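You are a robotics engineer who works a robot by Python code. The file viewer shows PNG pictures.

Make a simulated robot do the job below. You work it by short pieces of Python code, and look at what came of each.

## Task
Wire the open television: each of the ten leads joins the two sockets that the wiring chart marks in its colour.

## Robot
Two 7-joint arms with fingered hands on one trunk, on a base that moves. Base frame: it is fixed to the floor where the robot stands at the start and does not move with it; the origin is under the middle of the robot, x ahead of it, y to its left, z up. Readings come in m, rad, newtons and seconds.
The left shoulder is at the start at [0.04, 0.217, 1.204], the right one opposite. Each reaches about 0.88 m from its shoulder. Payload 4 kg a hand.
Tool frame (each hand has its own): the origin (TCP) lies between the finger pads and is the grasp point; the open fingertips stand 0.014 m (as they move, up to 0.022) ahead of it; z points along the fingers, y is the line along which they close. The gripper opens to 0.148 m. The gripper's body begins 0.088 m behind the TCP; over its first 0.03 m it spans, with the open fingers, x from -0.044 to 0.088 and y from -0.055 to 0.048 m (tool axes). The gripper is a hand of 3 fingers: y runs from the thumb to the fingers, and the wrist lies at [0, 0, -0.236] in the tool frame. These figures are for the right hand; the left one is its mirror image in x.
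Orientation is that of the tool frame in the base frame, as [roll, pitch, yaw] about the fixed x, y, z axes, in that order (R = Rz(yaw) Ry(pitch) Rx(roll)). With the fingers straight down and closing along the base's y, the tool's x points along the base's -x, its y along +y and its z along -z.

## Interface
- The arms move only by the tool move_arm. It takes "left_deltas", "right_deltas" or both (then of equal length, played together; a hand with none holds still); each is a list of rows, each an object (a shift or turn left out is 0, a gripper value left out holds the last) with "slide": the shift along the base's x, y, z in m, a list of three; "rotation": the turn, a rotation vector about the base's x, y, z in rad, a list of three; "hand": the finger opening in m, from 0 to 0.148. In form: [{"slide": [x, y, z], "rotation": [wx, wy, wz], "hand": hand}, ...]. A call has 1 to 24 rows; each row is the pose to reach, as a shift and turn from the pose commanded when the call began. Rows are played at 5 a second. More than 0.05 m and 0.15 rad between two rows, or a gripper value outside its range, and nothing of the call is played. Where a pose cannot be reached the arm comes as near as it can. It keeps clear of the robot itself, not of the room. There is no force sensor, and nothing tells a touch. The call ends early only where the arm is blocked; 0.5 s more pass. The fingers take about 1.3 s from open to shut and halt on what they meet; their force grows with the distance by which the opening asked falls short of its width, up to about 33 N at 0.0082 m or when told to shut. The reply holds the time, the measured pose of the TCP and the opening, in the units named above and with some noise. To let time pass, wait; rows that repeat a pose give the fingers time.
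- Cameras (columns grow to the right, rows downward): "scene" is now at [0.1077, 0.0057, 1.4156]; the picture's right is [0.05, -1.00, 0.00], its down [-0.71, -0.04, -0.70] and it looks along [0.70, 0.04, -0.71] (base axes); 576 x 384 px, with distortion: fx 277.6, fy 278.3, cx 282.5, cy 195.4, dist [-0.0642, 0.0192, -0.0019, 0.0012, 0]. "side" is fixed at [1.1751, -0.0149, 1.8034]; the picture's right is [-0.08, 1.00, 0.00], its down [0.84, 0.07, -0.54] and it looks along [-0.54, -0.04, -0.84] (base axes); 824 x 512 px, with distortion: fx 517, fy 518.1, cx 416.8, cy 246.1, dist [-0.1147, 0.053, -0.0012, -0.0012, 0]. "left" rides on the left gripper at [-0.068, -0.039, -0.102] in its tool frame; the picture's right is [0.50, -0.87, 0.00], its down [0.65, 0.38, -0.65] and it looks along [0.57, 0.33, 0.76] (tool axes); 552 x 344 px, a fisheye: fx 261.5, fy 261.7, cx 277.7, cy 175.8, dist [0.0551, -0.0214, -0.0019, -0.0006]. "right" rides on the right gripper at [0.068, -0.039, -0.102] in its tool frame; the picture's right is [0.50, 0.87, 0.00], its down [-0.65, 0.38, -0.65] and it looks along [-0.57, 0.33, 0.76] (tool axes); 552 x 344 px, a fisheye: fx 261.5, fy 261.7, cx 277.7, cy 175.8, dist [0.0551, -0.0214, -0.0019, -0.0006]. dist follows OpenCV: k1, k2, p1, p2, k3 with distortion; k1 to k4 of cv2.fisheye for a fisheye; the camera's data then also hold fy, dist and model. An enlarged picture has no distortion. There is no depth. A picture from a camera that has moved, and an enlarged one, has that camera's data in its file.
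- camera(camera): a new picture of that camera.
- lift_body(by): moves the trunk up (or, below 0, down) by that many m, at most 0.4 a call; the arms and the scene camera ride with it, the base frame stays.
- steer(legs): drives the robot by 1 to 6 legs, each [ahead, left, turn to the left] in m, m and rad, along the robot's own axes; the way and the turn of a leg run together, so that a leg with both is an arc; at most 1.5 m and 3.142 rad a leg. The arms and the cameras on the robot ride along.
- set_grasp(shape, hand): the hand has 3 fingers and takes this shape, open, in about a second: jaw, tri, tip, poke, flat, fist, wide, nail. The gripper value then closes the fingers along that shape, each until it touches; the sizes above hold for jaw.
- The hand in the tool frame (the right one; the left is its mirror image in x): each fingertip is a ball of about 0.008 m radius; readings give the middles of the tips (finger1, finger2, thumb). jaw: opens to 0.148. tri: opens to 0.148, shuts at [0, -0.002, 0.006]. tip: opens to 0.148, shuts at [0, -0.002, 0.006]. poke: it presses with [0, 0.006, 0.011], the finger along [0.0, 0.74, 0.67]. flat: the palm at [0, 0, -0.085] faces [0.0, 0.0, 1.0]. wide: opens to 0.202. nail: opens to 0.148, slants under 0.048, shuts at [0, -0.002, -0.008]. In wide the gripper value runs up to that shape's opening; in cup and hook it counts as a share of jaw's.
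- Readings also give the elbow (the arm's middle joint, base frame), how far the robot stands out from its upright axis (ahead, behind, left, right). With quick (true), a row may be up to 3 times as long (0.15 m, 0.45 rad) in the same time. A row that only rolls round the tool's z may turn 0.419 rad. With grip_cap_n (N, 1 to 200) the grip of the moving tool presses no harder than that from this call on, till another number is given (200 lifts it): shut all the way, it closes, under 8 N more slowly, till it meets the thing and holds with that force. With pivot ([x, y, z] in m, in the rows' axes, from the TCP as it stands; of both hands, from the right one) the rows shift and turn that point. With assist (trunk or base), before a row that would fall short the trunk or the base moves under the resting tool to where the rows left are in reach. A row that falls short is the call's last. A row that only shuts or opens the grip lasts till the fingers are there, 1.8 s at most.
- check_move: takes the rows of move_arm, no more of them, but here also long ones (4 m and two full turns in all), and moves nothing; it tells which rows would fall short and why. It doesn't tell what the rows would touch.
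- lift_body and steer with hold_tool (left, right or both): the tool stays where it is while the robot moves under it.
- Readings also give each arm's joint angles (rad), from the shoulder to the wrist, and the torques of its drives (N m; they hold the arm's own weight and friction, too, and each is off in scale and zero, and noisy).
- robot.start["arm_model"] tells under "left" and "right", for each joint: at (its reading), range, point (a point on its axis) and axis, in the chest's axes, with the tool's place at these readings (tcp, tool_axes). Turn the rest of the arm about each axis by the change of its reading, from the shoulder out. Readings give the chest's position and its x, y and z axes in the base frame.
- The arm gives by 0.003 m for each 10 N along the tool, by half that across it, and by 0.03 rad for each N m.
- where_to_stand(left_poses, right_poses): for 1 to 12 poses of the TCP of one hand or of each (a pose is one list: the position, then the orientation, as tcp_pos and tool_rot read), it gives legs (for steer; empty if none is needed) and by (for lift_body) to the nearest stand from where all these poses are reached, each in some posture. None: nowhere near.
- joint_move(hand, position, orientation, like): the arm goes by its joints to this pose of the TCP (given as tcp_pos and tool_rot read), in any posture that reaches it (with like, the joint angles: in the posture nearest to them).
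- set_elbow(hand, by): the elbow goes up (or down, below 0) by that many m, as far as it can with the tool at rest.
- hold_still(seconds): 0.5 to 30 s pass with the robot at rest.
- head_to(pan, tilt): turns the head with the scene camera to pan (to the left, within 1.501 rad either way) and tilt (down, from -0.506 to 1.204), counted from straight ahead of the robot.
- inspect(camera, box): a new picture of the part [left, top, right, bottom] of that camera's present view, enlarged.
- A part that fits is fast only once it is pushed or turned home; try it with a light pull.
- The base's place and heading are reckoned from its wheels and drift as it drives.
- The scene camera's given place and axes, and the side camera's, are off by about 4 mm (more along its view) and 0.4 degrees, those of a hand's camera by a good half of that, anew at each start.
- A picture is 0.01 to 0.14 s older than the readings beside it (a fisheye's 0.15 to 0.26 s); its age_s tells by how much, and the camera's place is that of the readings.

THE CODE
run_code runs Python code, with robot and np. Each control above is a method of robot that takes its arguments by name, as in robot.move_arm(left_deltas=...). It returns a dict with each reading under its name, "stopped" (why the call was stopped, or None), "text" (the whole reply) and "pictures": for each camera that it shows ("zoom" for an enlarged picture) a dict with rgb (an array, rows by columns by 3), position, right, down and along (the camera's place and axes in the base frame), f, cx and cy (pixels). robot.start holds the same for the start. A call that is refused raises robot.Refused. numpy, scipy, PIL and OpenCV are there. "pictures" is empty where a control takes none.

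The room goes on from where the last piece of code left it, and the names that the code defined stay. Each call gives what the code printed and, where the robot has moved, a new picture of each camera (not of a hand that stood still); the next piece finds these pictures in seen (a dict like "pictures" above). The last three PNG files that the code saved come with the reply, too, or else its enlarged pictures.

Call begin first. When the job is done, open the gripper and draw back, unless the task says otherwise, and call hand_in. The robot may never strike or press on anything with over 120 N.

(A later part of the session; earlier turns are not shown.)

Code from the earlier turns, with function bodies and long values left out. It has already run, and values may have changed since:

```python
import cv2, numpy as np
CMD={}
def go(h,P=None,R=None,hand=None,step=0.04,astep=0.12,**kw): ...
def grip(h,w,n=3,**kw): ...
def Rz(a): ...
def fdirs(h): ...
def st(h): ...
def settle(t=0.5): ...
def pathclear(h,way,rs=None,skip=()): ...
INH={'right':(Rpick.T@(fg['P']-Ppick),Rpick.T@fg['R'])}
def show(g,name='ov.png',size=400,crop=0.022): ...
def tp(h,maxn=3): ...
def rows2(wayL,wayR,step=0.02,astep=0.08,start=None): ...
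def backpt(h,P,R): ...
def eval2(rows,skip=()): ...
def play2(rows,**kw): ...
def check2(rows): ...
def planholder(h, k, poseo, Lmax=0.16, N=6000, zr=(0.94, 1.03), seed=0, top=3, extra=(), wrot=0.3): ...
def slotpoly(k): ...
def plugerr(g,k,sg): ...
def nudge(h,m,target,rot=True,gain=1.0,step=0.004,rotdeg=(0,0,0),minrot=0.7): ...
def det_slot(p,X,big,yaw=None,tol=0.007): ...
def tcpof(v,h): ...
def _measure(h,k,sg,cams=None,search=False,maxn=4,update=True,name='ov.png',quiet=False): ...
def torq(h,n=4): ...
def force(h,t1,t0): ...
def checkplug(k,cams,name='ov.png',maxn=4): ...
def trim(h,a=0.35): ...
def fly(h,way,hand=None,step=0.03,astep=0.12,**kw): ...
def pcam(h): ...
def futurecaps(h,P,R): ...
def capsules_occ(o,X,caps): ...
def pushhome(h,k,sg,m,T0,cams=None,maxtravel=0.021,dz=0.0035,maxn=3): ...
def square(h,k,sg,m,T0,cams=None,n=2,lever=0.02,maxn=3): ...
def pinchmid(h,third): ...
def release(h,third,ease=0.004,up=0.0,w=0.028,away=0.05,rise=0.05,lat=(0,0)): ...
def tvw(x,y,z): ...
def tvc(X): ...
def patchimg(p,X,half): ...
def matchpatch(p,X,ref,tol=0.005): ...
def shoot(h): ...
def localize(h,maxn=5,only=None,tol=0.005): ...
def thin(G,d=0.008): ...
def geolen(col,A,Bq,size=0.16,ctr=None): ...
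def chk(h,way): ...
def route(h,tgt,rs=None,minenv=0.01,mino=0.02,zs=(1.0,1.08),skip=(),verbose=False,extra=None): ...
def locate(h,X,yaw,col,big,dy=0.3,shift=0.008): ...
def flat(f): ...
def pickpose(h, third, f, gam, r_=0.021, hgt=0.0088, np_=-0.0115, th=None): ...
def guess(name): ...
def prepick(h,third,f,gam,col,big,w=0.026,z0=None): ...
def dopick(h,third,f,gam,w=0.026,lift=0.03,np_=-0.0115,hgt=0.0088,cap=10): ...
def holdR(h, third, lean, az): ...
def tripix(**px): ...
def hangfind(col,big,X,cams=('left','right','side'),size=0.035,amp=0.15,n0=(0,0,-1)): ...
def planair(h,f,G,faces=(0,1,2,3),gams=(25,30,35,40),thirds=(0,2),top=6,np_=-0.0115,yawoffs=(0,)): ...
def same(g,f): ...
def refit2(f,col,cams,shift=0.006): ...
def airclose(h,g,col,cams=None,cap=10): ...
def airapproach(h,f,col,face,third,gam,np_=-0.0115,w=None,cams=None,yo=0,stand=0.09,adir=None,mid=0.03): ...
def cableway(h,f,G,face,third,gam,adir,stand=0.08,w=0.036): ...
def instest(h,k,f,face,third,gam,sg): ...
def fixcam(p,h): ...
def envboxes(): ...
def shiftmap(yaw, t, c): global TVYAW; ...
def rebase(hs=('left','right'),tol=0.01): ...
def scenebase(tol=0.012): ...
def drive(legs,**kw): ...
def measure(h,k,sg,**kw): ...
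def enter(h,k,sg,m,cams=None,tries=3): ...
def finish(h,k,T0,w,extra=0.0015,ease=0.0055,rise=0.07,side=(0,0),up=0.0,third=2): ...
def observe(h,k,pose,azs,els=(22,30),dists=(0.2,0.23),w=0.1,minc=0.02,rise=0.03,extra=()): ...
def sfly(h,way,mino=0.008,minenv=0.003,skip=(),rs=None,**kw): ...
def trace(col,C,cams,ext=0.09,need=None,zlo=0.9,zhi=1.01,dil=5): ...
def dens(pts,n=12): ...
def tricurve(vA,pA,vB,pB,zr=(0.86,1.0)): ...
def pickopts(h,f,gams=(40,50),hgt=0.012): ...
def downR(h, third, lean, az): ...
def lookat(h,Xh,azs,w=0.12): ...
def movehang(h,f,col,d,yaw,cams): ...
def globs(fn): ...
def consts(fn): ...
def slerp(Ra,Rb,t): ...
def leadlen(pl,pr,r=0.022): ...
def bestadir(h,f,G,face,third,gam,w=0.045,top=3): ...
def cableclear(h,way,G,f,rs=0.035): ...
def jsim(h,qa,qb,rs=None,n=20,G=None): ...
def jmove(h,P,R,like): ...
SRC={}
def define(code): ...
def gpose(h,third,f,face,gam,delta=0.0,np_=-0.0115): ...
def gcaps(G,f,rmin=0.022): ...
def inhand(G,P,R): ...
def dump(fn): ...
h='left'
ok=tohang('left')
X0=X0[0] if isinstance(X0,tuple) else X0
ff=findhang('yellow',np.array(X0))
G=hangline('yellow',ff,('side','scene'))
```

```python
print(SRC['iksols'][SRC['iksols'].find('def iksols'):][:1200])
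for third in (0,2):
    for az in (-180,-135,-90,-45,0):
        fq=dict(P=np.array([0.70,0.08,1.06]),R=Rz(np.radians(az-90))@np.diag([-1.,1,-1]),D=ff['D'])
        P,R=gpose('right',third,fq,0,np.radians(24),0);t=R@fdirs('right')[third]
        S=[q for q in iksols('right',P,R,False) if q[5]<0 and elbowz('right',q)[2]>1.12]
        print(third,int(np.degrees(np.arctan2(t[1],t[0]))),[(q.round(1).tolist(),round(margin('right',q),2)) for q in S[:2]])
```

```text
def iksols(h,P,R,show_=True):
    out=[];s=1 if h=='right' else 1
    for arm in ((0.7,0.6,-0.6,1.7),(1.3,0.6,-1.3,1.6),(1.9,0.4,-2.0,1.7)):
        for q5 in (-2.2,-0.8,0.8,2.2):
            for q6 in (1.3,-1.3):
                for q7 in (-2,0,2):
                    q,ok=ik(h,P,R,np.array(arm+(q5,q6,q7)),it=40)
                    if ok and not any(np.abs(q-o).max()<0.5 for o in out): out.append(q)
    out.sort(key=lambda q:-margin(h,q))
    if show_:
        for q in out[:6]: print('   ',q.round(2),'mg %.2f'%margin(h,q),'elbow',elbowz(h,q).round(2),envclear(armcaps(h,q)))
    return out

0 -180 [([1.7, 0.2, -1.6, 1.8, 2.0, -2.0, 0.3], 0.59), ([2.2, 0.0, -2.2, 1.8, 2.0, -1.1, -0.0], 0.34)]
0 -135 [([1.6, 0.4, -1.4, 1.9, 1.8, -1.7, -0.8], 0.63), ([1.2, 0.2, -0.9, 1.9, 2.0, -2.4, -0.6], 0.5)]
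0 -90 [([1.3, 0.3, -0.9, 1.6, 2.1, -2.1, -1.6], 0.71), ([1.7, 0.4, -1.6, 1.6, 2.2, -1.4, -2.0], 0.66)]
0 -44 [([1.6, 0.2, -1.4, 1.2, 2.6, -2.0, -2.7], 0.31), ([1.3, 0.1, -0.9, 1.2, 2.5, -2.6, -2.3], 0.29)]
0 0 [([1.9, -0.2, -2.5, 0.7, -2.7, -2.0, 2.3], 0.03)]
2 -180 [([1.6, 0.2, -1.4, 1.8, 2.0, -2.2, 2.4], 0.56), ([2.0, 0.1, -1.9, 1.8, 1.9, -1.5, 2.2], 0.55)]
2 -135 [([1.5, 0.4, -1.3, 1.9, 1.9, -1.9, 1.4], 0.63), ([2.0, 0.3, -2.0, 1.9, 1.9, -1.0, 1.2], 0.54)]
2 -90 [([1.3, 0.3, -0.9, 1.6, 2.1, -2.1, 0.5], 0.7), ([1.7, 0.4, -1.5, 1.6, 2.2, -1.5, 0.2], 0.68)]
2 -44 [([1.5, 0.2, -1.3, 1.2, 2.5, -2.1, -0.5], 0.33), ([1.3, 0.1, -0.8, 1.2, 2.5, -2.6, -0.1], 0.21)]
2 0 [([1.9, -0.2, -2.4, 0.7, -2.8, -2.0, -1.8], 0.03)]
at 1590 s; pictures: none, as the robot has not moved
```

```python
define('''
def gtable(h,f,G,gams=(16,22,28,34),thirds=(0,2),faces=(0,1,2,3),rs=0.028):
    o=OTHER[h];oc=nowcaps(o);GC=linecaps(G)
    for face in faces:
        for third in thirds:
            s=''
            for gm in gams:
                P,R=gpose(h,third,f,face,np.radians(gm),0);hc=handcaps(h,P,R,[rs]*3);t=R@fdirs(h)[third]
                s+='  g%d cab %4.1f oth %4.1f gap %d'%(gm,capclear(hc,GC)*1000,capclear(hc,oc)*1000,whichgap(h,P,R,G))
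            print('face',face,'third',third,'az %4d'%np.degrees(np.arctan2(t[1],t[0])),s)
''')
gtable('right',ff,G)
```

```text
face 0 third 0 az  176   g16 cab -19.3 oth -42.8 gap 2  g22 cab -9.0 oth -25.6 gap 0  g28 cab -0.2 oth -10.0 gap 0  g34 cab  7.3 oth  9.3 gap 0
face 0 third 2 az  176   g16 cab -19.3 oth -42.8 gap 1  g22 cab -9.0 oth -25.6 gap 2  g28 cab -0.2 oth -10.0 gap 2  g34 cab  7.2 oth  9.3 gap 2
face 1 third 0 az   86   g16 cab -25.2 oth -55.5 gap 1  g22 cab -17.7 oth -40.0 gap 0  g28 cab -8.8 oth -19.4 gap 0  g34 cab  0.8 oth  3.1 gap 0
face 1 third 2 az   86   g16 cab -25.2 oth -55.5 gap 0  g22 cab -17.7 oth -40.0 gap 2  g28 cab -8.8 oth -19.4 gap 2  g34 cab  0.8 oth  3.1 gap 2
face 2 third 0 az   -2   g16 cab 13.3 oth -12.2 gap 0  g22 cab 15.3 oth 10.7 gap 0  g28 cab 14.9 oth 33.8 gap 0  g34 cab 14.5 oth 56.9 gap 0
face 2 third 2 az   -2   g16 cab 13.3 oth -12.2 gap 2  g22 cab 15.3 oth 10.7 gap 2  g28 cab 14.9 oth 33.8 gap 2  g34 cab 14.5 oth 56.9 gap 2
face 3 third 0 az  -93   g16 cab  0.8 oth -19.7 gap 0  g22 cab 16.1 oth -4.7 gap 0  g28 cab 15.8 oth 13.9 gap 0  g34 cab 15.4 oth 34.2 gap 0
face 3 third 2 az  -93   g16 cab  0.8 oth -19.7 gap 2  g22 cab 16.1 oth -4.7 gap 2  g28 cab 15.8 oth 13.9 gap 2  g34 cab 15.4 oth 34.2 gap 2
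at 1590 s; pictures: none, as the robot has not moved
```

```python
D=plan2('right',ff,G,'yellow2',-86,gams=(24,28),dls=(0,),thirds=(0,2),yaws=(-40,-55,-70),spots=((0.66,0.06,1.06),(0.62,0.08,1.06),(0.62,0.03,1.06)),partner='yellow1')
```

```text
face 2 third 0 g28 d0 yaw -40 spot (0.62, 0.08, 1.06) gap 0 az 94 cab 0.013 oth 0.032 mg 0.13 0 0 [ 2.6 -1.5 -2.8] [ 2.4 -1.3 -2.9]
face 2 third 0 g28 d0 yaw -55 spot (0.62, 0.08, 1.06) gap 0 az 94 cab 0.013 oth 0.032 mg 0.13 0 0 [ 2.5 -1.3 -2.6] [ 2.4 -1.3 -2.9]
face 2 third 0 g28 d0 yaw -55 spot (0.62, 0.03, 1.06) gap 0 az 94 cab 0.013 oth 0.032 mg 0.13 0 0 [ 2.5 -1.4 -2.6] [ 2.4 -1.3 -2.9]
face 2 third 0 g28 d0 yaw -55 spot (0.66, 0.06, 1.06) gap 0 az 94 cab 0.013 oth 0.032 mg 0.13 0 0 [ 2.6 -1.4 -2.7] [ 2.4 -1.3 -2.9]
{'cable': 24, 'other': 12, 'ik': 14, 'holder': 3}
at 1590 s; pictures: none, as the robot has not moved
```

```python
d=[x for x in D if x['yo']==-55 and x['spot'][0]==0.66][0]
W,p=plan_one('right',(np.array([0.66,-0.075,1.085]),d['so'][1]),up0=0,lift=0.0,rs=0.028)
if p<0.1: run1('right',W,step=0.02)
print(moveholder('left',d,'yellow',None))
f=refit3(d['f'],'yellow');print(d['f']['P'],d['f']['R'][:,1])
if f: show(f,size=300)
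```

```text
right roll -29 penalty 0.00 {'other': 0.163, 'loops': 0.106, 'env': 0.037, 'mg': 0.22, 'q': array([ 1.8,  0.8, -1.7,  1.7,  2.6, -1.6, -2.8]), 'arms': 0.181, 'armenv': 0.153} 0
right tcp [0.6597, -0.0733, 1.0869] q [1.705, 0.761, -1.576, 1.71, 2.613, -1.681, -2.672] elbow [0.5499, -0.3961, 1.2747] w 0.0407 tips r [0.0274 0.0282 0.0274]
holder every row is in reach 0.1334 (0.2989, 'chart') lead to other hand 0.089
True
('left', 'right', 'side', 'scene')
P [0.6575 0.0557 1.0602] n [-0.0365  0.0233 -0.9991] w [-0.0704  0.9972  0.0258] inl 116/223 rms 0.060 [ 0.4 -0.3  0.2  0.7  0.6 -0.1 -0.5 -0.6  0.3 -0.5  0.3 -0.5]
P [0.658  0.0561 1.0607] n [-0.0015 -0.0014 -1.    ] w [-0.9993  0.0373  0.0015] inl 245/313 rms 0.047 [ 0.0823  0.0963 -0.1091 -0.2723 -0.1826  0.3122  0.0872 -0.0452 -0.1741  0.1026  0.1317 -0.0281]
[0.66 0.06 1.06] [-0.5275  0.8495 -0.001 ]
at 1610 s; pictures: scene, right, left, side, ov.png
```

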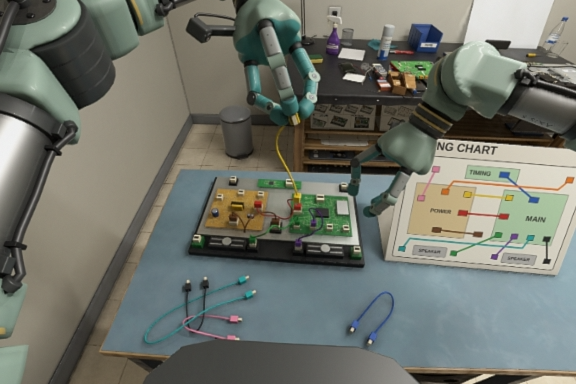

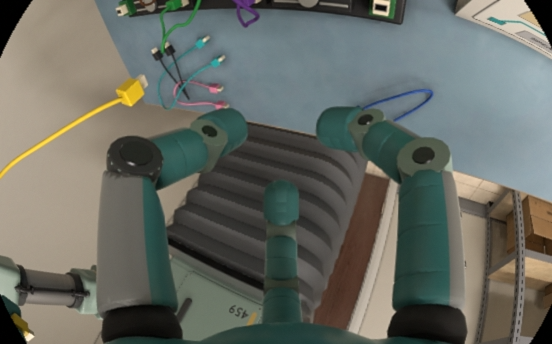

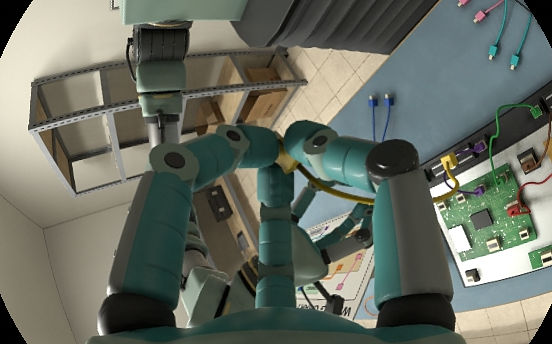

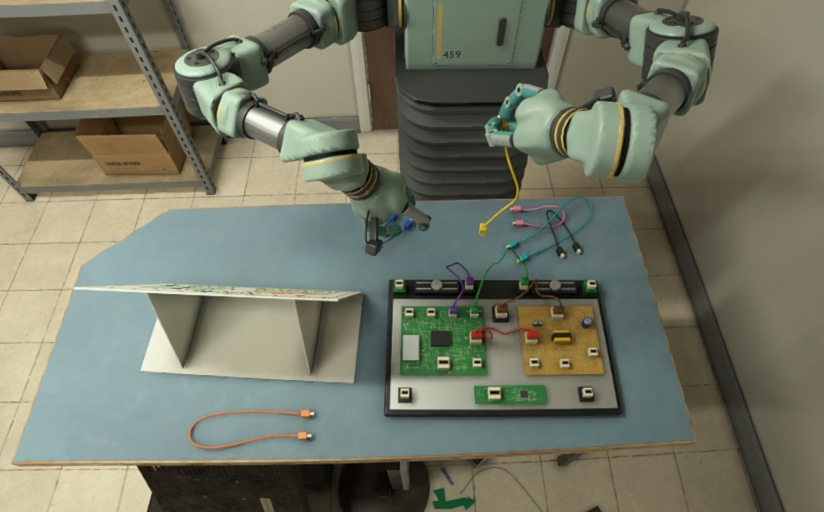

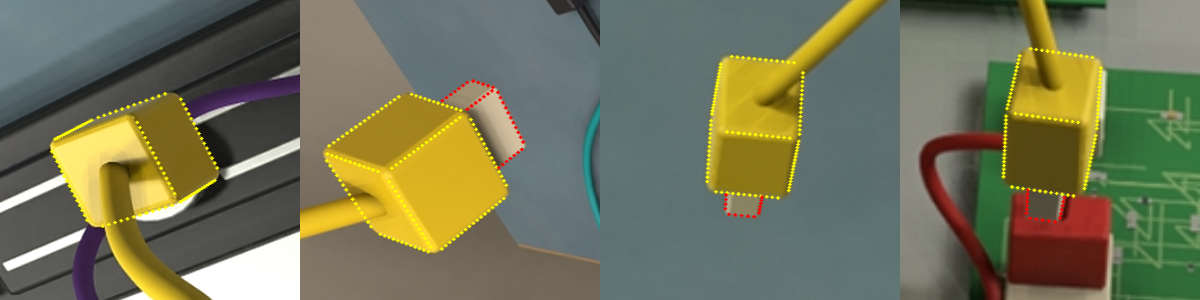

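```python
ff=f
G=hangline('yellow',ff,('side','scene','right'))
gtable('right',ff,G,gams=(22,26,30,34),thirds=(0,))
for az in (-165,-150,-135):
    fq=dict(ff,R=Rz(np.radians(az-90))@np.diag([-1.,1,-1]));gtable('right',fq,G,gams=(22,26,30,34),thirds=(0,),faces=(0,))
```

```text
Traceback (most recent call last):
  File "code297", line 2, in <module>
    G=hangline('yellow',ff,('side','scene','right'))
  File "code40", line 21, in cable
    vv=[view(c,X+[0,0,up*0.4],max(ext,up*0.6)) for c in cams]
        ~~~~^^^^^^^^^^^^^^^^^^^^^^^^^^^^^^^^^^
  File "code40", line 15, in view
    z=_view(h,X,size)
  File "code3", line 36, in zoom
    return robot.inspect(camera=cam,box=[int(round(b)) for b in box])['pictures']['zoom']
           ~~~~~~~~~~~~~^^^^^^^^^^^^^^^^^^^^^^^^^^^^^^^^^^^^^^^^^^^^^
Refused: -29 is not a number from 0 to 344
at 1610 s; pictures: 3943_zoom.png, 3945_zoom.png
```

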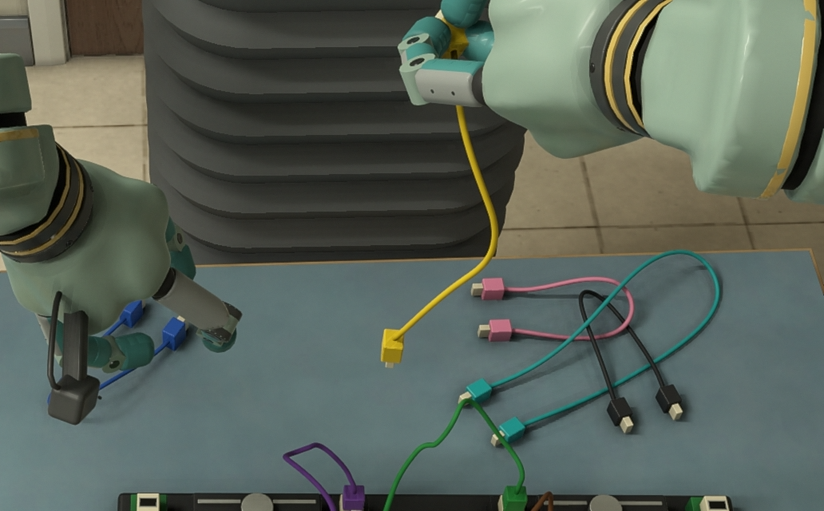

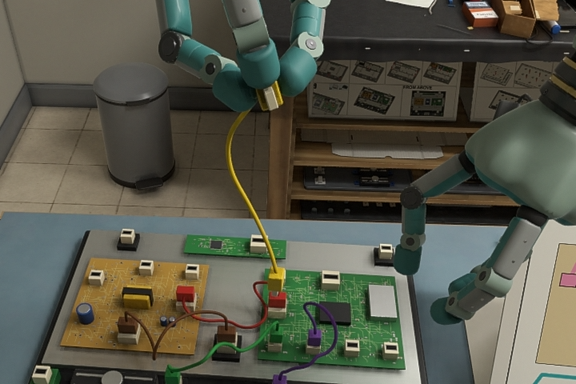

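```python
G=hangline('yellow',ff,('side','scene'))
gtable('right',ff,G,gams=(22,26,30,34),thirds=(0,))
for az in (-165,-150,-135):
    fq=dict(ff,R=Rz(np.radians(az-90))@np.diag([-1.,1,-1]));gtable('right',fq,G,gams=(22,26,30,34),thirds=(0,),faces=(0,))
st('left')
```

```text
lead 0.226 largest gap 0.025 [(0, 0, 16), (4, 6, 37), (3, 16, 56), (5, 25, 75), (5, 35, 94), (3, 40, 114), (-6, 36, 133), (-8, 30, 154), (-18, 22, 170), (-24, 13, 186), (-40, 12, 201)]
face 0 third 0 az  177   g22 cab -1.0 oth -27.5 gap 0  g26 cab  9.9 oth -11.6 gap 0  g30 cab 13.1 oth  3.9 gap 0  g34 cab 14.6 oth 19.1 gap 0
face 1 third 0 az   87   g22 cab -35.9 oth -43.7 gap 0  g26 cab -28.6 oth -27.8 gap 0  g30 cab -21.5 oth -11.5 gap 0  g34 cab -14.4 oth  4.6 gap 0
face 2 third 0 az   -2   g22 cab -2.3 oth -9.7 gap 0  g26 cab  2.0 oth  3.7 gap 0  g30 cab  5.4 oth 18.1 gap 0  g34 cab  9.4 oth 33.2 gap 0
face 3 third 0 az  -92   g22 cab 16.1 oth 14.1 gap 0  g26 cab 15.9 oth 29.5 gap 0  g30 cab 15.7 oth 44.8 gap 0  g34 cab 15.5 oth 59.5 gap 0
face 0 third 0 az -165   g22 cab  7.9 oth -16.3 gap 0  g26 cab 15.4 oth -2.8 gap 0  g30 cab 15.2 oth 11.1 gap 0  g34 cab 14.9 oth 25.4 gap 0
face 0 third 0 az -149   g22 cab 14.6 oth -3.9 gap 0  g26 cab 15.9 oth  8.5 gap 0  g30 cab 15.7 oth 21.7 gap 0  g34 cab 15.5 oth 35.4 gap 0
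face 0 third 0 az -135   g22 cab 16.8 oth  4.2 gap 0  g26 cab 16.6 oth 16.8 gap 0  g30 cab 16.3 oth 29.9 gap 0  g34 cab 16.1 oth 43.4 gap 0
left tcp [0.6122, 0.0654, 1.2785] q [1.939, 0.169, -1.721, 0.906, -1.382, 2.665, 1.044] elbow [0.5341, 0.3015, 1.3639] w 0.016 tips r [0.0056 0.0131 0.0135]
at 1610 s; pictures: 3947_zoom.png, 3949_zoom.png
```

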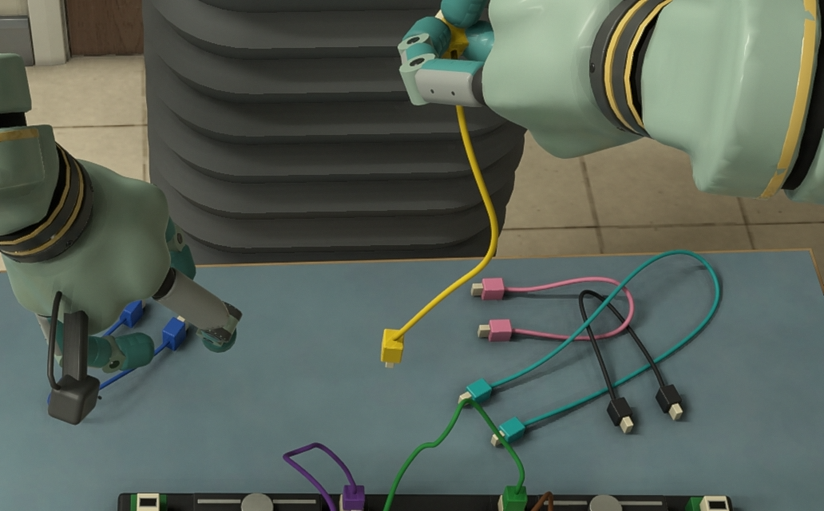

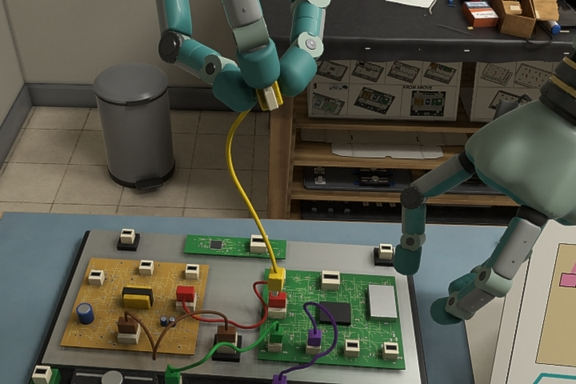

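```python
D=plan2('right',ff,G,'yellow2',-86,gams=(31,34),dls=(0,12,-12),thirds=(0,),yaws=(0,),partner='yellow1')
```

```text
{'other': 3, 'cable': 5, 'arm': 2, 'ik': 4}
at 1610 s; pictures: none, as the robot has not moved
```

```python
define('''
def mkd(h,f,G,face,third,gm,dl=0):
    P,R=gpose(h,third,f,face,np.radians(gm),np.radians(dl));gp=whichgap(h,P,R,G);gd=-fdirs(h)[gp]
    so=P+R@(-0.055*gd+np.array([0,0,-0.028]));pre=-0.014*gd+np.array([0,0,-0.018])
    return dict(face=face,third=third,gam=gm,dl=dl,yo=0,gap=gp,pre=pre,so=(so,R),pose=(P,R),po=CMD[OTHER[h]],f=f,G=G,w1=[])
def yawabout(h,c,ang):
    P0,R0=CMD[h];return [(c+Rz(ang*t)@(P0-c),Rz(ang*t)@R0) for t in (0.25,0.5,0.75,1)]
''')
d=mkd('right',ff,G,3,0,25)
g=airgrab('right',d,'yellow',moved=True)
```

```text
('left', 'right', 'side', 'scene')
P [0.658  0.0561 1.0607] n [-0.0017 -0.0016 -1.    ] w [-0.9993  0.0366  0.0016] inl 248/315 rms 0.047 [ 0.1  0.1 -0.1 -0.3 -0.1  0.3  0.1 -0.1 -0.2  0.1  0.1 -0. ]
1 lead 0.044 loops 0.089 True (0.0705, 'chart') 0.0806 (0.1631, 'chart') True
right tcp [0.6538, -0.0118, 1.0757] q [1.778, 0.703, -1.669, 1.969, 2.173, -1.307, -1.923] elbow [0.5567, -0.3798, 1.2971] w 0.0407 tips r [0.0274 0.0282 0.0275]
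('left', 'right', 'side', 'scene')
P [0.6571 0.0556 1.0601] n [-0.0017  0.0075 -1.    ] w [-0.9992  0.0402  0.002 ] inl 190/250 rms 0.049 [ 0.3 -0.2 -0.5 -0.8  0.   0.7  0.2 -0.  -0.3  0.3  0.2  0.1]
P [0.657  0.0555 1.0591] n [-0.0107 -0.002  -0.9999] w [-0.9993  0.0362  0.0107] inl 114/139 rms 0.047 [ 0.1 -0.2 -0.  -0.1  0.1  0. ]
P [0.6564 0.0554 1.058 ] n [ 0.0048 -0.0156 -0.9999] w [-0.9997  0.0224 -0.0052] inl 97/101 rms 0.029 [ 0.3  0.1 -0.2 -0.3 -0.1  0.2]
err tool mm [-1.4  0.6 -0.6] rot 1.0
0.01
P [0.6563 0.0557 1.0571] n [ 0.0327  0.0259 -0.9991] w [-0.9978 -0.0573 -0.0341] inl 45/50 rms 0.050 [ 0.2518  0.3942 -0.1909 -0.266  -0.3956  0.151 ]
z in plug [-0.39  0.    0.92] tips [[12.7, -0.8, -8.9], [1.8, 10.1, -12.1], [1.9, -14.9, -11.1]]
right tcp [0.6591, 0.0463, 1.0709] q [1.766, 0.539, -1.669, 1.876, 2.149, -1.293, -1.852] elbow [0.5844, -0.3252, 1.2973] w 0.0103 tips r [0.0052 0.014  0.0138]
at 1624 s; pictures: scene, right, side, ov.png
```

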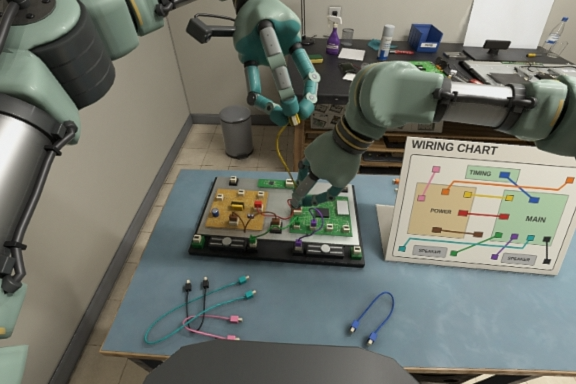

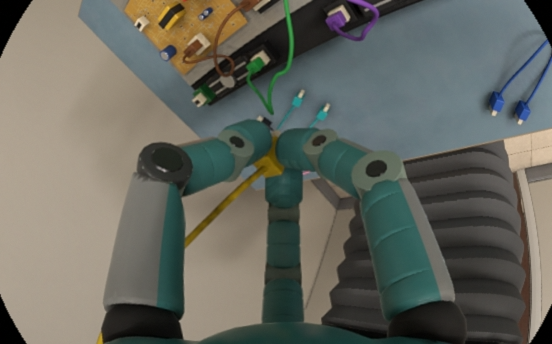

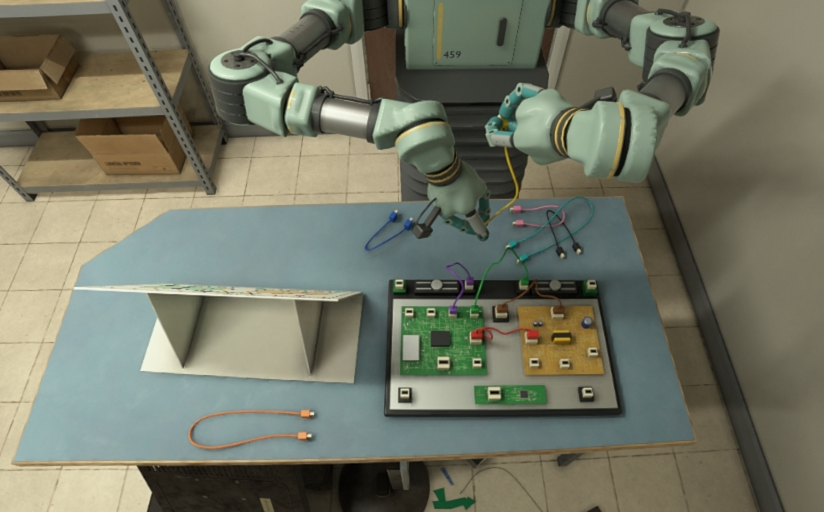

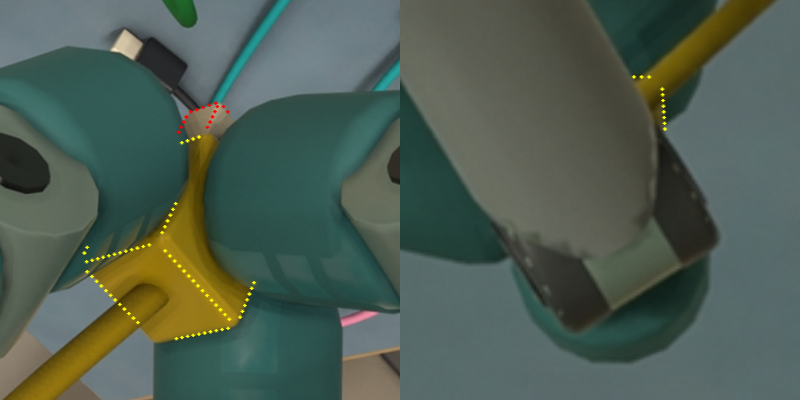

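```python
h='right';cP=g['P'].copy()
way=yawabout(h,cP,np.radians(50));c=pathclear(h,way);print(c)
if c['ik'] and c['other']>0.015 and run1(h,way,step=0.008,astep=0.06):
    grip(h,0.04,n=5);settle(0.5);INH.pop(h,None);GAP.pop(h,None)
    P0,R0=CMD[h];gd=-fdirs(h)[0]
    fly(h,[(P0+R0@(-0.014*gd+np.array([0,0,-0.018])),R0),(P0+R0@(-0.055*gd+np.array([0,0,-0.028])),R0)],step=0.007);settle(2.0)
    f=refit3(dict(ff,P=cP,R=Rz(np.radians(50))@ff['R']),'yellow')
    if f: show(f,size=300);ff=f
```

```text
{'ik': True, 'env': (0.1307, 'chart'), 'other': 0.022, 'arm': (0.1628, 'chart'), 'q': array([ 1.65,  0.35, -1.54,  1.42,  2.62, -1.82, -2.75])}
right tcp [0.6659, 0.0504, 1.0721] q [1.62, 0.36, -1.48, 1.445, 2.59, -1.857, -2.697] elbow [0.6046, -0.2579, 1.2605] w 0.0101 tips r [0.0044 0.0132 0.0134]
('left', 'right', 'side', 'scene')
P [0.6569 0.0559 1.058 ] n [-0.0064  0.0011 -1.    ] w [-0.6605 -0.7508  0.0034] inl 281/331 rms 0.052 [ 0.6 -0.4 -0.2 -0.  -0.2 -0.1 -0.6  0.2  0.3  0.   0.4  0. ]
at 1649 s; pictures: scene, right, side, ov.png
```

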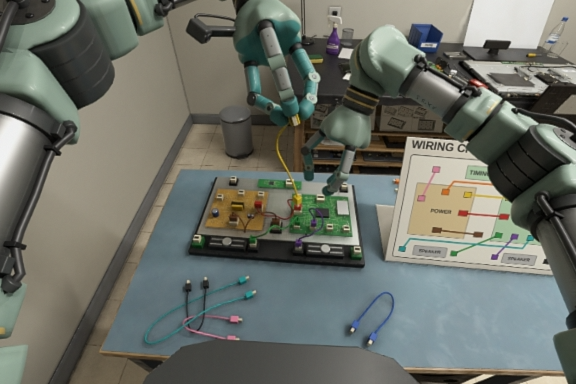

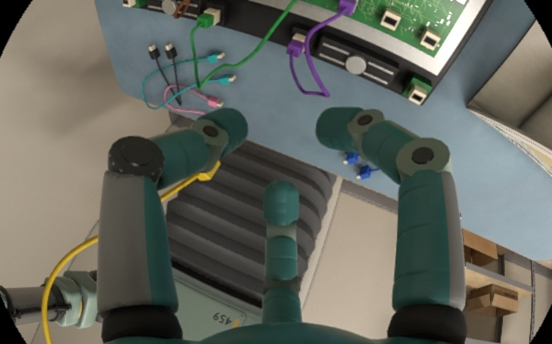

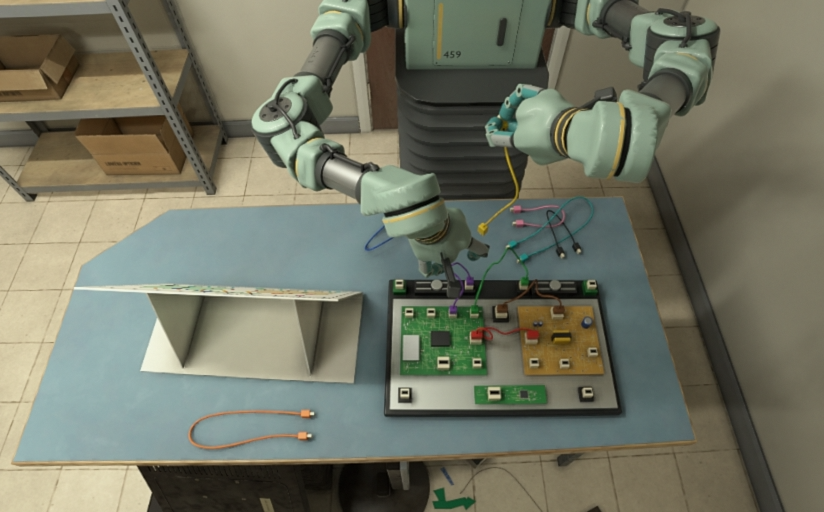

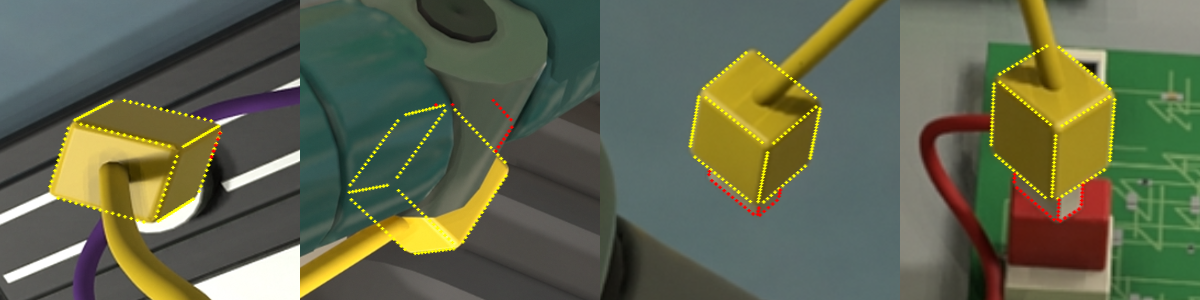

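```python
gtable('right',ff,G+(ff['P']-G[0]+0.017*np.array([0,0,1])),gams=(24,27,30),thirds=(0,),faces=(0,))
d=mkd('right',ff,G,0,0,28)
way=yawabout(h,ff['P'],np.radians(-89));c=pathclear(h,way);print(c,wayclear(h,way,linecaps(G)+plugcaps(ff),rs=0.028).min())
if c['ik'] and c['other']>0.02 and run1(h,way,step=0.015,astep=0.1):
    g=airgrab('right',d,'yellow',moved=True)
```

```text
face 0 third 0 az -131   g24 cab 16.7 oth 14.0 gap 0  g27 cab 16.6 oth 24.2 gap 0  g30 cab 16.4 oth 34.4 gap 0
{'ik': True, 'env': (0.0836, 'chart'), 'other': 0.0709, 'arm': (0.1327, 'chart'), 'q': array([ 1.72,  0.62, -1.55,  2.29,  1.85, -1.57, -0.66])} 0.041
right tcp [0.6108, 0.001, 1.0747] q [1.71, 0.627, -1.524, 2.304, 1.857, -1.59, -0.648] elbow [0.5751, -0.3536, 1.2835] w 0.0401 tips r [0.0282 0.028  0.0284]
('left', 'right', 'side', 'scene')
P [0.6561 0.0543 1.0574] n [ 0.0002  0.0063 -1.    ] w [-0.6558 -0.7549 -0.0049] inl 269/301 rms 0.054 [ 0.5 -0.6 -0.4 -0.   0.1  0.1 -0.4  0.1  0.3 -0.1  0.4  0. ]
1 lead 0.042 loops 0.097 True (0.155, 'plug_purple2') 0.0798 (0.2264, 'chart') True
right tcp [0.6094, -0.0001, 1.0692] q [1.672, 0.649, -1.513, 2.356, 1.765, -1.573, -0.618] elbow [0.5686, -0.3621, 1.2686] w 0.0401 tips r [0.0282 0.028  0.0284]
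('left', 'right', 'side', 'scene')
P [0.6569 0.0551 1.0578] n [ 0.0003  0.0004 -1.    ] w [-0.6507 -0.7593 -0.0004] inl 263/327 rms 0.053 [ 0.1 -0.3 -0.   0.6 -0.2 -0.  -0.5  0.1  0.4 -0.3  0.4 -0.3]
P [0.6555 0.0545 1.0577] n [-0.0109 -0.0109 -0.9999] w [-0.6506 -0.7592  0.0154] inl 153/186 rms 0.052 [-0.  -0.1  0.1  0.   0.1 -0.1]
P [0.655  0.0552 1.0574] n [-0.0031 -0.0036 -1.    ] w [-0.6551 -0.7555  0.0048] inl 147/199 rms 0.040 [-0.3  0.5  0.3  0.3 -0.5 -0.3]
err tool mm [-0.7  1.4  1.4] rot 0.6
P [0.6546 0.0549 1.0555] n [ 0.0032 -0.0098 -0.9999] w [-0.6512 -0.7589  0.0053] inl 151/193 rms 0.046 [ 0.3  0.4 -0.2 -0.3 -0.4  0.2]
err tool mm [0.4 0.3 0.1] rot 0.8
0.0072
P [0.6551 0.0586 1.0562] n [ 0.1493  0.1193 -0.9816] w [-0.6228 -0.7597 -0.1871] inl 78/106 rms 0.053 [ 0.2072 -0.1288 -0.1285 -0.233   0.2345  0.1538]
z in plug [-0.03 -0.28  0.96] tips [[3.9, 10.9, -11.0], [-8.9, -0.1, -12.3], [12.8, 1.5, -10.4]]
right tcp [0.6507, 0.0485, 1.0701] q [1.662, 0.506, -1.517, 2.133, 1.775, -1.564, -0.716] elbow [0.5916, -0.3144, 1.2677] w 0.0072 tips r [0.0043 0.0139 0.0106]
at 1683 s; pictures: scene, right, side, ov.png
```

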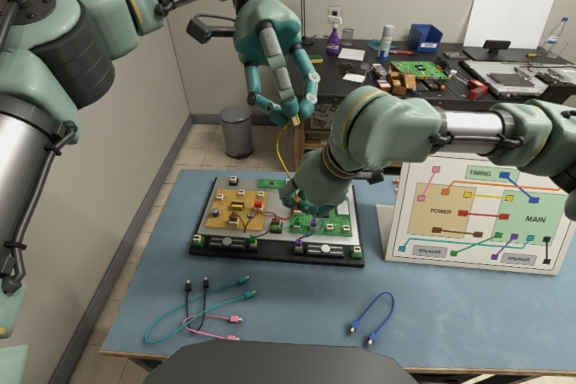

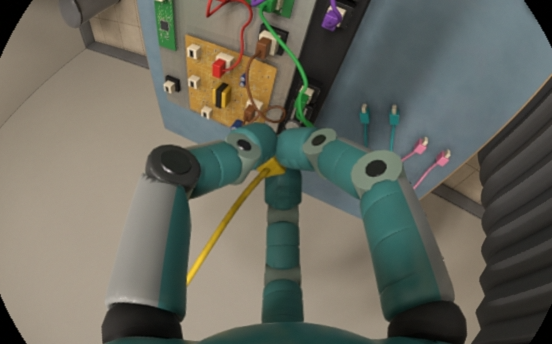

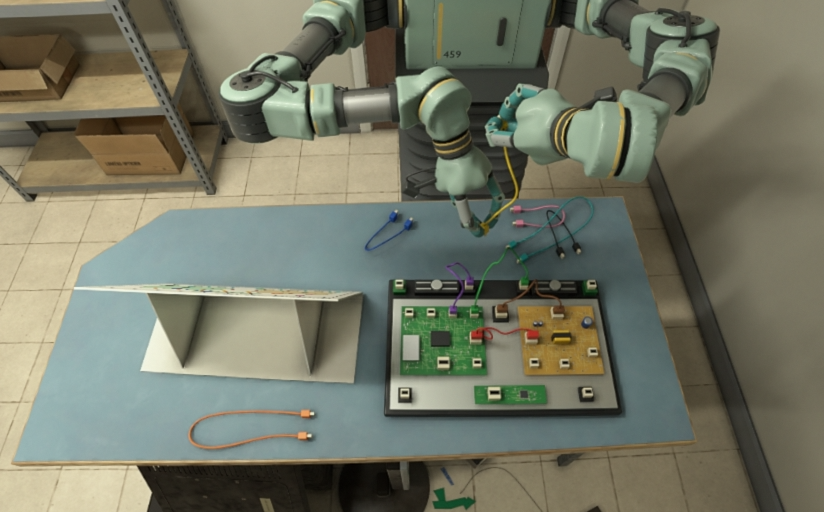

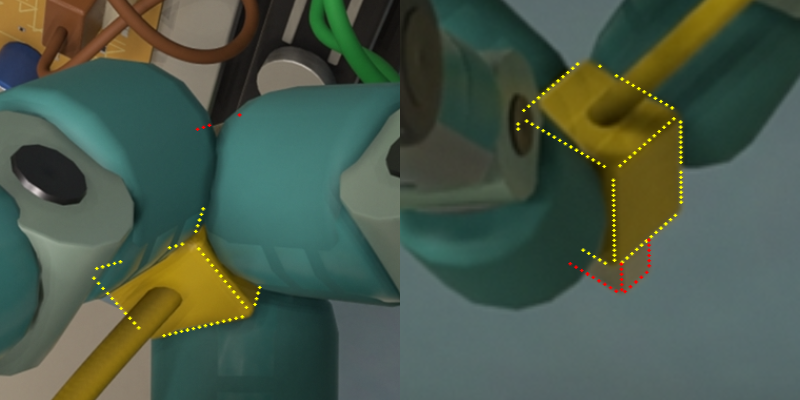

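```python
grip('right',0.0,n=1,grip_cap_n=7)
s=SRC['planswap2'];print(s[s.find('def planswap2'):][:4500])
Ws=planswap2('right')
```

```text
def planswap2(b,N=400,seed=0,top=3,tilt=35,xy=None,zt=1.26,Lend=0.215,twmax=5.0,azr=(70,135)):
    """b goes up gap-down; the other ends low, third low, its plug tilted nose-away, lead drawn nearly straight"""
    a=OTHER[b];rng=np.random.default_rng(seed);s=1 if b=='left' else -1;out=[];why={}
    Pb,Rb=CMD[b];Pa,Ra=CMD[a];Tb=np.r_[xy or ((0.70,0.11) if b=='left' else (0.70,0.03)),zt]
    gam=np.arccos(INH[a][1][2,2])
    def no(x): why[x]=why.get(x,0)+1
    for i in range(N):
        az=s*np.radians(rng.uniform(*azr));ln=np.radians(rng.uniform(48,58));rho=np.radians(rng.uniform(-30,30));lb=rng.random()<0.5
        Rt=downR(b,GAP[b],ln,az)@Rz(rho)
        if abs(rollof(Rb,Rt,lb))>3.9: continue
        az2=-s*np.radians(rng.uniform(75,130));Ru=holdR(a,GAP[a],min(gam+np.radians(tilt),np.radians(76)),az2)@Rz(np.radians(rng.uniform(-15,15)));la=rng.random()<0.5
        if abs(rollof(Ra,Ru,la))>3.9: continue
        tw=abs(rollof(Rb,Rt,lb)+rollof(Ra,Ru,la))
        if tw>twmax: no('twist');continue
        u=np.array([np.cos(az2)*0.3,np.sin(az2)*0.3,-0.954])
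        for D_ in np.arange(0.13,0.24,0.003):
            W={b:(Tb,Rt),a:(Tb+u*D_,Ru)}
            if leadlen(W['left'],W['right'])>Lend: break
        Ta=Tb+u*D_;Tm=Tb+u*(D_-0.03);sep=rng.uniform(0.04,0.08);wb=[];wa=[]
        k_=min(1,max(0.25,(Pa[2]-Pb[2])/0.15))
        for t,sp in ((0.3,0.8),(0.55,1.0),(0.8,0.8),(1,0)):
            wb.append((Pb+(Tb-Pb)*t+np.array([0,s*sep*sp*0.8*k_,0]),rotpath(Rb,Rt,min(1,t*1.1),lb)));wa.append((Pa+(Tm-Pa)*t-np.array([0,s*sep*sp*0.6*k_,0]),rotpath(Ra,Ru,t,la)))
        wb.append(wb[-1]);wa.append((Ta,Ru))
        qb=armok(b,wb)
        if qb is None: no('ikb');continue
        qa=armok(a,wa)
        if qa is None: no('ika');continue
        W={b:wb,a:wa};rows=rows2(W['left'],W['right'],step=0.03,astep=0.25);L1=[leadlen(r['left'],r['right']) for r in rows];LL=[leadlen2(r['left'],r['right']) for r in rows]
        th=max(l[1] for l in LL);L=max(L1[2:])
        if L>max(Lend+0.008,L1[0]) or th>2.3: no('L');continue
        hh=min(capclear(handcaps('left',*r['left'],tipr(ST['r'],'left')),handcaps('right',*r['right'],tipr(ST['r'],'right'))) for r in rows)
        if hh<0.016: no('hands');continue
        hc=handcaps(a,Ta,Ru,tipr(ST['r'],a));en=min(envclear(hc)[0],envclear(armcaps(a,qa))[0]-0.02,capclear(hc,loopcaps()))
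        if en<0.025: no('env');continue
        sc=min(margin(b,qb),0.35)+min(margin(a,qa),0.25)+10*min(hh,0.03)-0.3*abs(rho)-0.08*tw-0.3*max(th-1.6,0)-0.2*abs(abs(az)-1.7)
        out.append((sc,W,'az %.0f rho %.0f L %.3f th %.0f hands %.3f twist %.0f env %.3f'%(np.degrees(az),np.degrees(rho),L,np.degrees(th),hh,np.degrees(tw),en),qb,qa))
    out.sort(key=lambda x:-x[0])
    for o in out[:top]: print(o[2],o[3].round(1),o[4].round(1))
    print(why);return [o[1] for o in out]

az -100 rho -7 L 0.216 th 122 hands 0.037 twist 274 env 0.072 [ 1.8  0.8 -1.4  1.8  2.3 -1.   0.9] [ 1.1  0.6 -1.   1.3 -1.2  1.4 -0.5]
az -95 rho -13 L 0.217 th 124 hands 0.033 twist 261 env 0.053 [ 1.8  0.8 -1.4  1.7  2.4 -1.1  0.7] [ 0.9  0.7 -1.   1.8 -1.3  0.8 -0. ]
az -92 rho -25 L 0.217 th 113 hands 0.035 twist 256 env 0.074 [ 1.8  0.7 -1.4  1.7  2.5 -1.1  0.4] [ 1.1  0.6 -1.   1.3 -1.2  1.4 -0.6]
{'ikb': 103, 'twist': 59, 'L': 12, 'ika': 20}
at 1684 s; pictures: scene, side
```

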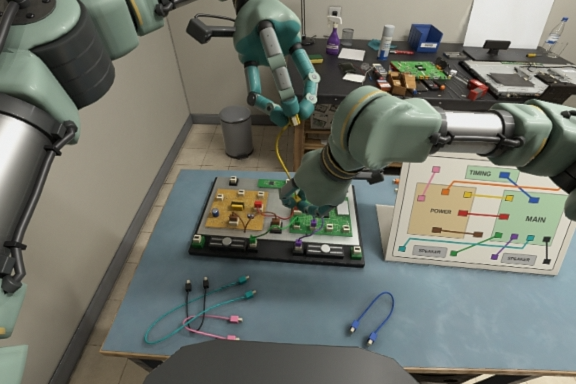

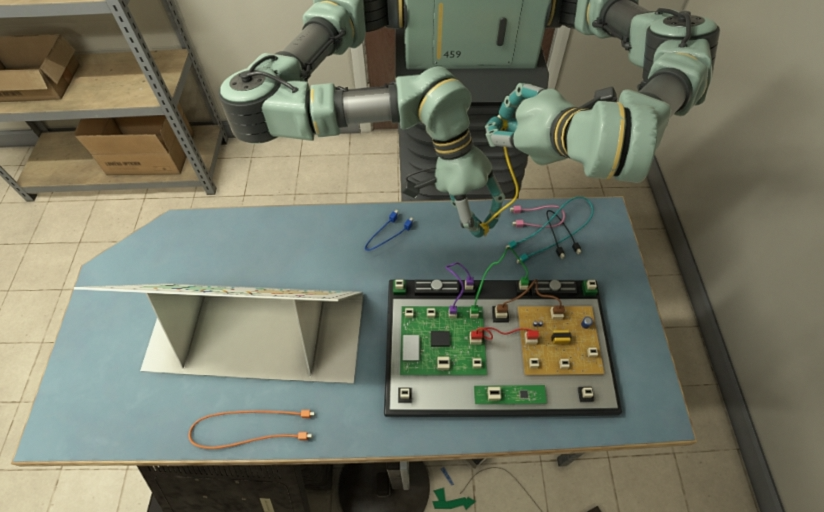

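```python
ok=run2(Ws);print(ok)
s=SRC['letgo'];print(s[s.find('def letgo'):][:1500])
```

```text
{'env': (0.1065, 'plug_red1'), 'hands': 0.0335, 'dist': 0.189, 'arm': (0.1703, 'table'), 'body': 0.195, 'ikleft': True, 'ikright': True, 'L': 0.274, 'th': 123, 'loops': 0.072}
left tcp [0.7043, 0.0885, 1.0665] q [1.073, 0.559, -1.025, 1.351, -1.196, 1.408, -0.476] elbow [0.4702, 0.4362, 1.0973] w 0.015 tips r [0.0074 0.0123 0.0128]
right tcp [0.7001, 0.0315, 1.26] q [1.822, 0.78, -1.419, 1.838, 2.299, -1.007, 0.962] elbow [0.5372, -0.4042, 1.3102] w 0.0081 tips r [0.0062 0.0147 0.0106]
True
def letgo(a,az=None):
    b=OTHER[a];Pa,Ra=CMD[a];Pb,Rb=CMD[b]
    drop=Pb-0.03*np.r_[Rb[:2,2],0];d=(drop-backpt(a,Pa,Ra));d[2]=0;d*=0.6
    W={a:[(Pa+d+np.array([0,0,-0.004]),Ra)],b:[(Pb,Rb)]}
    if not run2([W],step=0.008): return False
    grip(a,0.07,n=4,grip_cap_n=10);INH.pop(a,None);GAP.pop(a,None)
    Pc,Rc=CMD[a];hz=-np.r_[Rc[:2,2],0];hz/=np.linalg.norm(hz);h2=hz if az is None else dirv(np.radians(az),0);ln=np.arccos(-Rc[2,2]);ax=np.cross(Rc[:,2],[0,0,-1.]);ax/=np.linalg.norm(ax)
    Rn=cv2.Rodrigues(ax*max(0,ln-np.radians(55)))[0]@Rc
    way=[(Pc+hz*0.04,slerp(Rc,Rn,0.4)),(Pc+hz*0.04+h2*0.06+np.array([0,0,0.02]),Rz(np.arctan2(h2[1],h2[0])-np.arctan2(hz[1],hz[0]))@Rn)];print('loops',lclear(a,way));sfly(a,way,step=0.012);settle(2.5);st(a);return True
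at 1695 s; pictures: scene, right, left, side
```

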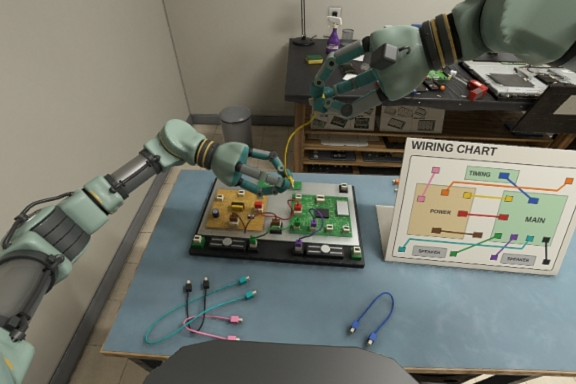

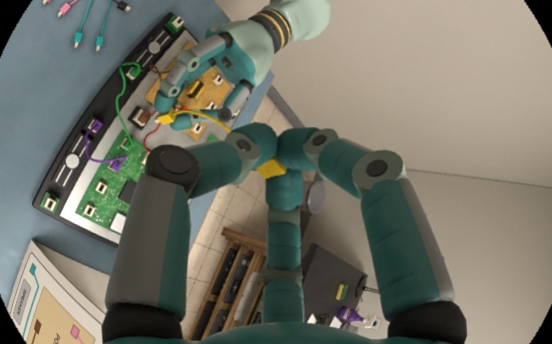

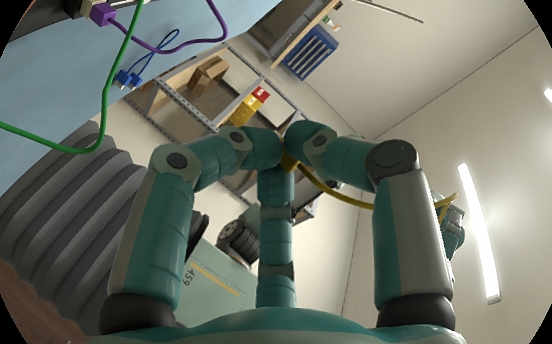

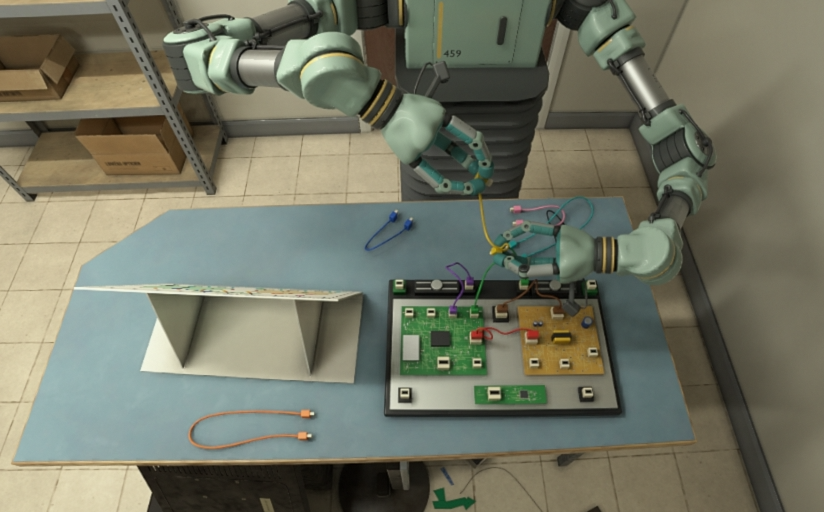

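```python
print(letgo('left'))
ff=findhang('yellow',amp=0.9);print(ff['inl'],ff['n'])
G=hangline('yellow',ff,('side','scene'));show(ff,size=300)
gtable('left',ff,G,gams=(16,22,28,34),thirds=(0,))
```

```text
{'env': (0.0995, 'plug_red1'), 'hands': 0.1372, 'dist': 0.182, 'arm': (0.1551, 'plug_brown1'), 'body': 0.268, 'ikleft': True, 'ikright': True, 'L': 0.27, 'th': 68, 'loops': 0.058}
left tcp [0.6983, 0.0432, 1.0636] q [1.059, 0.496, -1.035, 1.41, -1.22, 1.295, -0.368] elbow [0.4762, 0.4121, 1.0897] w 0.0149 tips r [0.0074 0.013  0.0128]
right tcp [0.7001, 0.0312, 1.26] q [1.822, 0.78, -1.419, 1.836, 2.299, -1.007, 0.962] elbow [0.5372, -0.4042, 1.3102] w 0.0081 tips r [0.0062 0.0147 0.0106]
loops 0.047
left tcp [0.7073, 0.1448, 1.0826] q [1.333, 0.649, -1.199, 1.4, -1.401, 1.543, -0.34] elbow [0.4763, 0.4632, 1.1758] w 0.0687 tips r [0.0425 0.041  0.0429]
True
blob [0.698 0.035 1.034]
('left', 'right', 'side', 'scene')
P [0.6943 0.0369 1.0247] n [-0.2684  0.1342 -0.9539] w [-0.9192 -0.332   0.212 ] inl 295/344 rms 0.048 [ 0.0921  0.0243  0.3206 -0.1432  0.5689 -0.0456  0.101  -0.3483 -0.0912 -0.0503 -0.245  -0.1826]
295 344
lead 0.231 largest gap 0.031 [(4, -2, 16), (7, -3, 37), (13, -8, 57), (20, -16, 75), (24, -22, 94), (20, -25, 115), (16, -23, 135), (15, -20, 155), (16, -16, 176), (19, -10, 196), (13, -9, 217)]
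face 0 third 0 az -167   g16 cab -31.0 oth -35.3 gap 0  g22 cab -17.8 oth -58.2 gap 0  g28 cab -4.9 oth -54.2 gap 0  g34 cab  7.7 oth -29.7 gap 0
face 1 third 0 az  114   g16 cab -5.9 oth -17.9 gap 0  g22 cab  6.0 oth -5.0 gap 0  g28 cab 16.7 oth 13.0 gap 0  g34 cab 16.3 oth 33.4 gap 0
face 2 third 0 az   29   g16 cab  5.3 oth 31.1 gap 0  g22 cab 14.5 oth 54.0 gap 0  g28 cab 15.4 oth 76.7 gap 0  g34 cab 15.0 oth 94.2 gap 0
face 3 third 0 az  -82   g16 cab -10.5 oth -3.0 gap 0  g22 cab -1.0 oth 19.7 gap 0  g28 cab  8.4 oth 42.9 gap 0  g34 cab 15.4 oth 66.5 gap 0
at 1706 s; pictures: scene, left, side, ov.png
```

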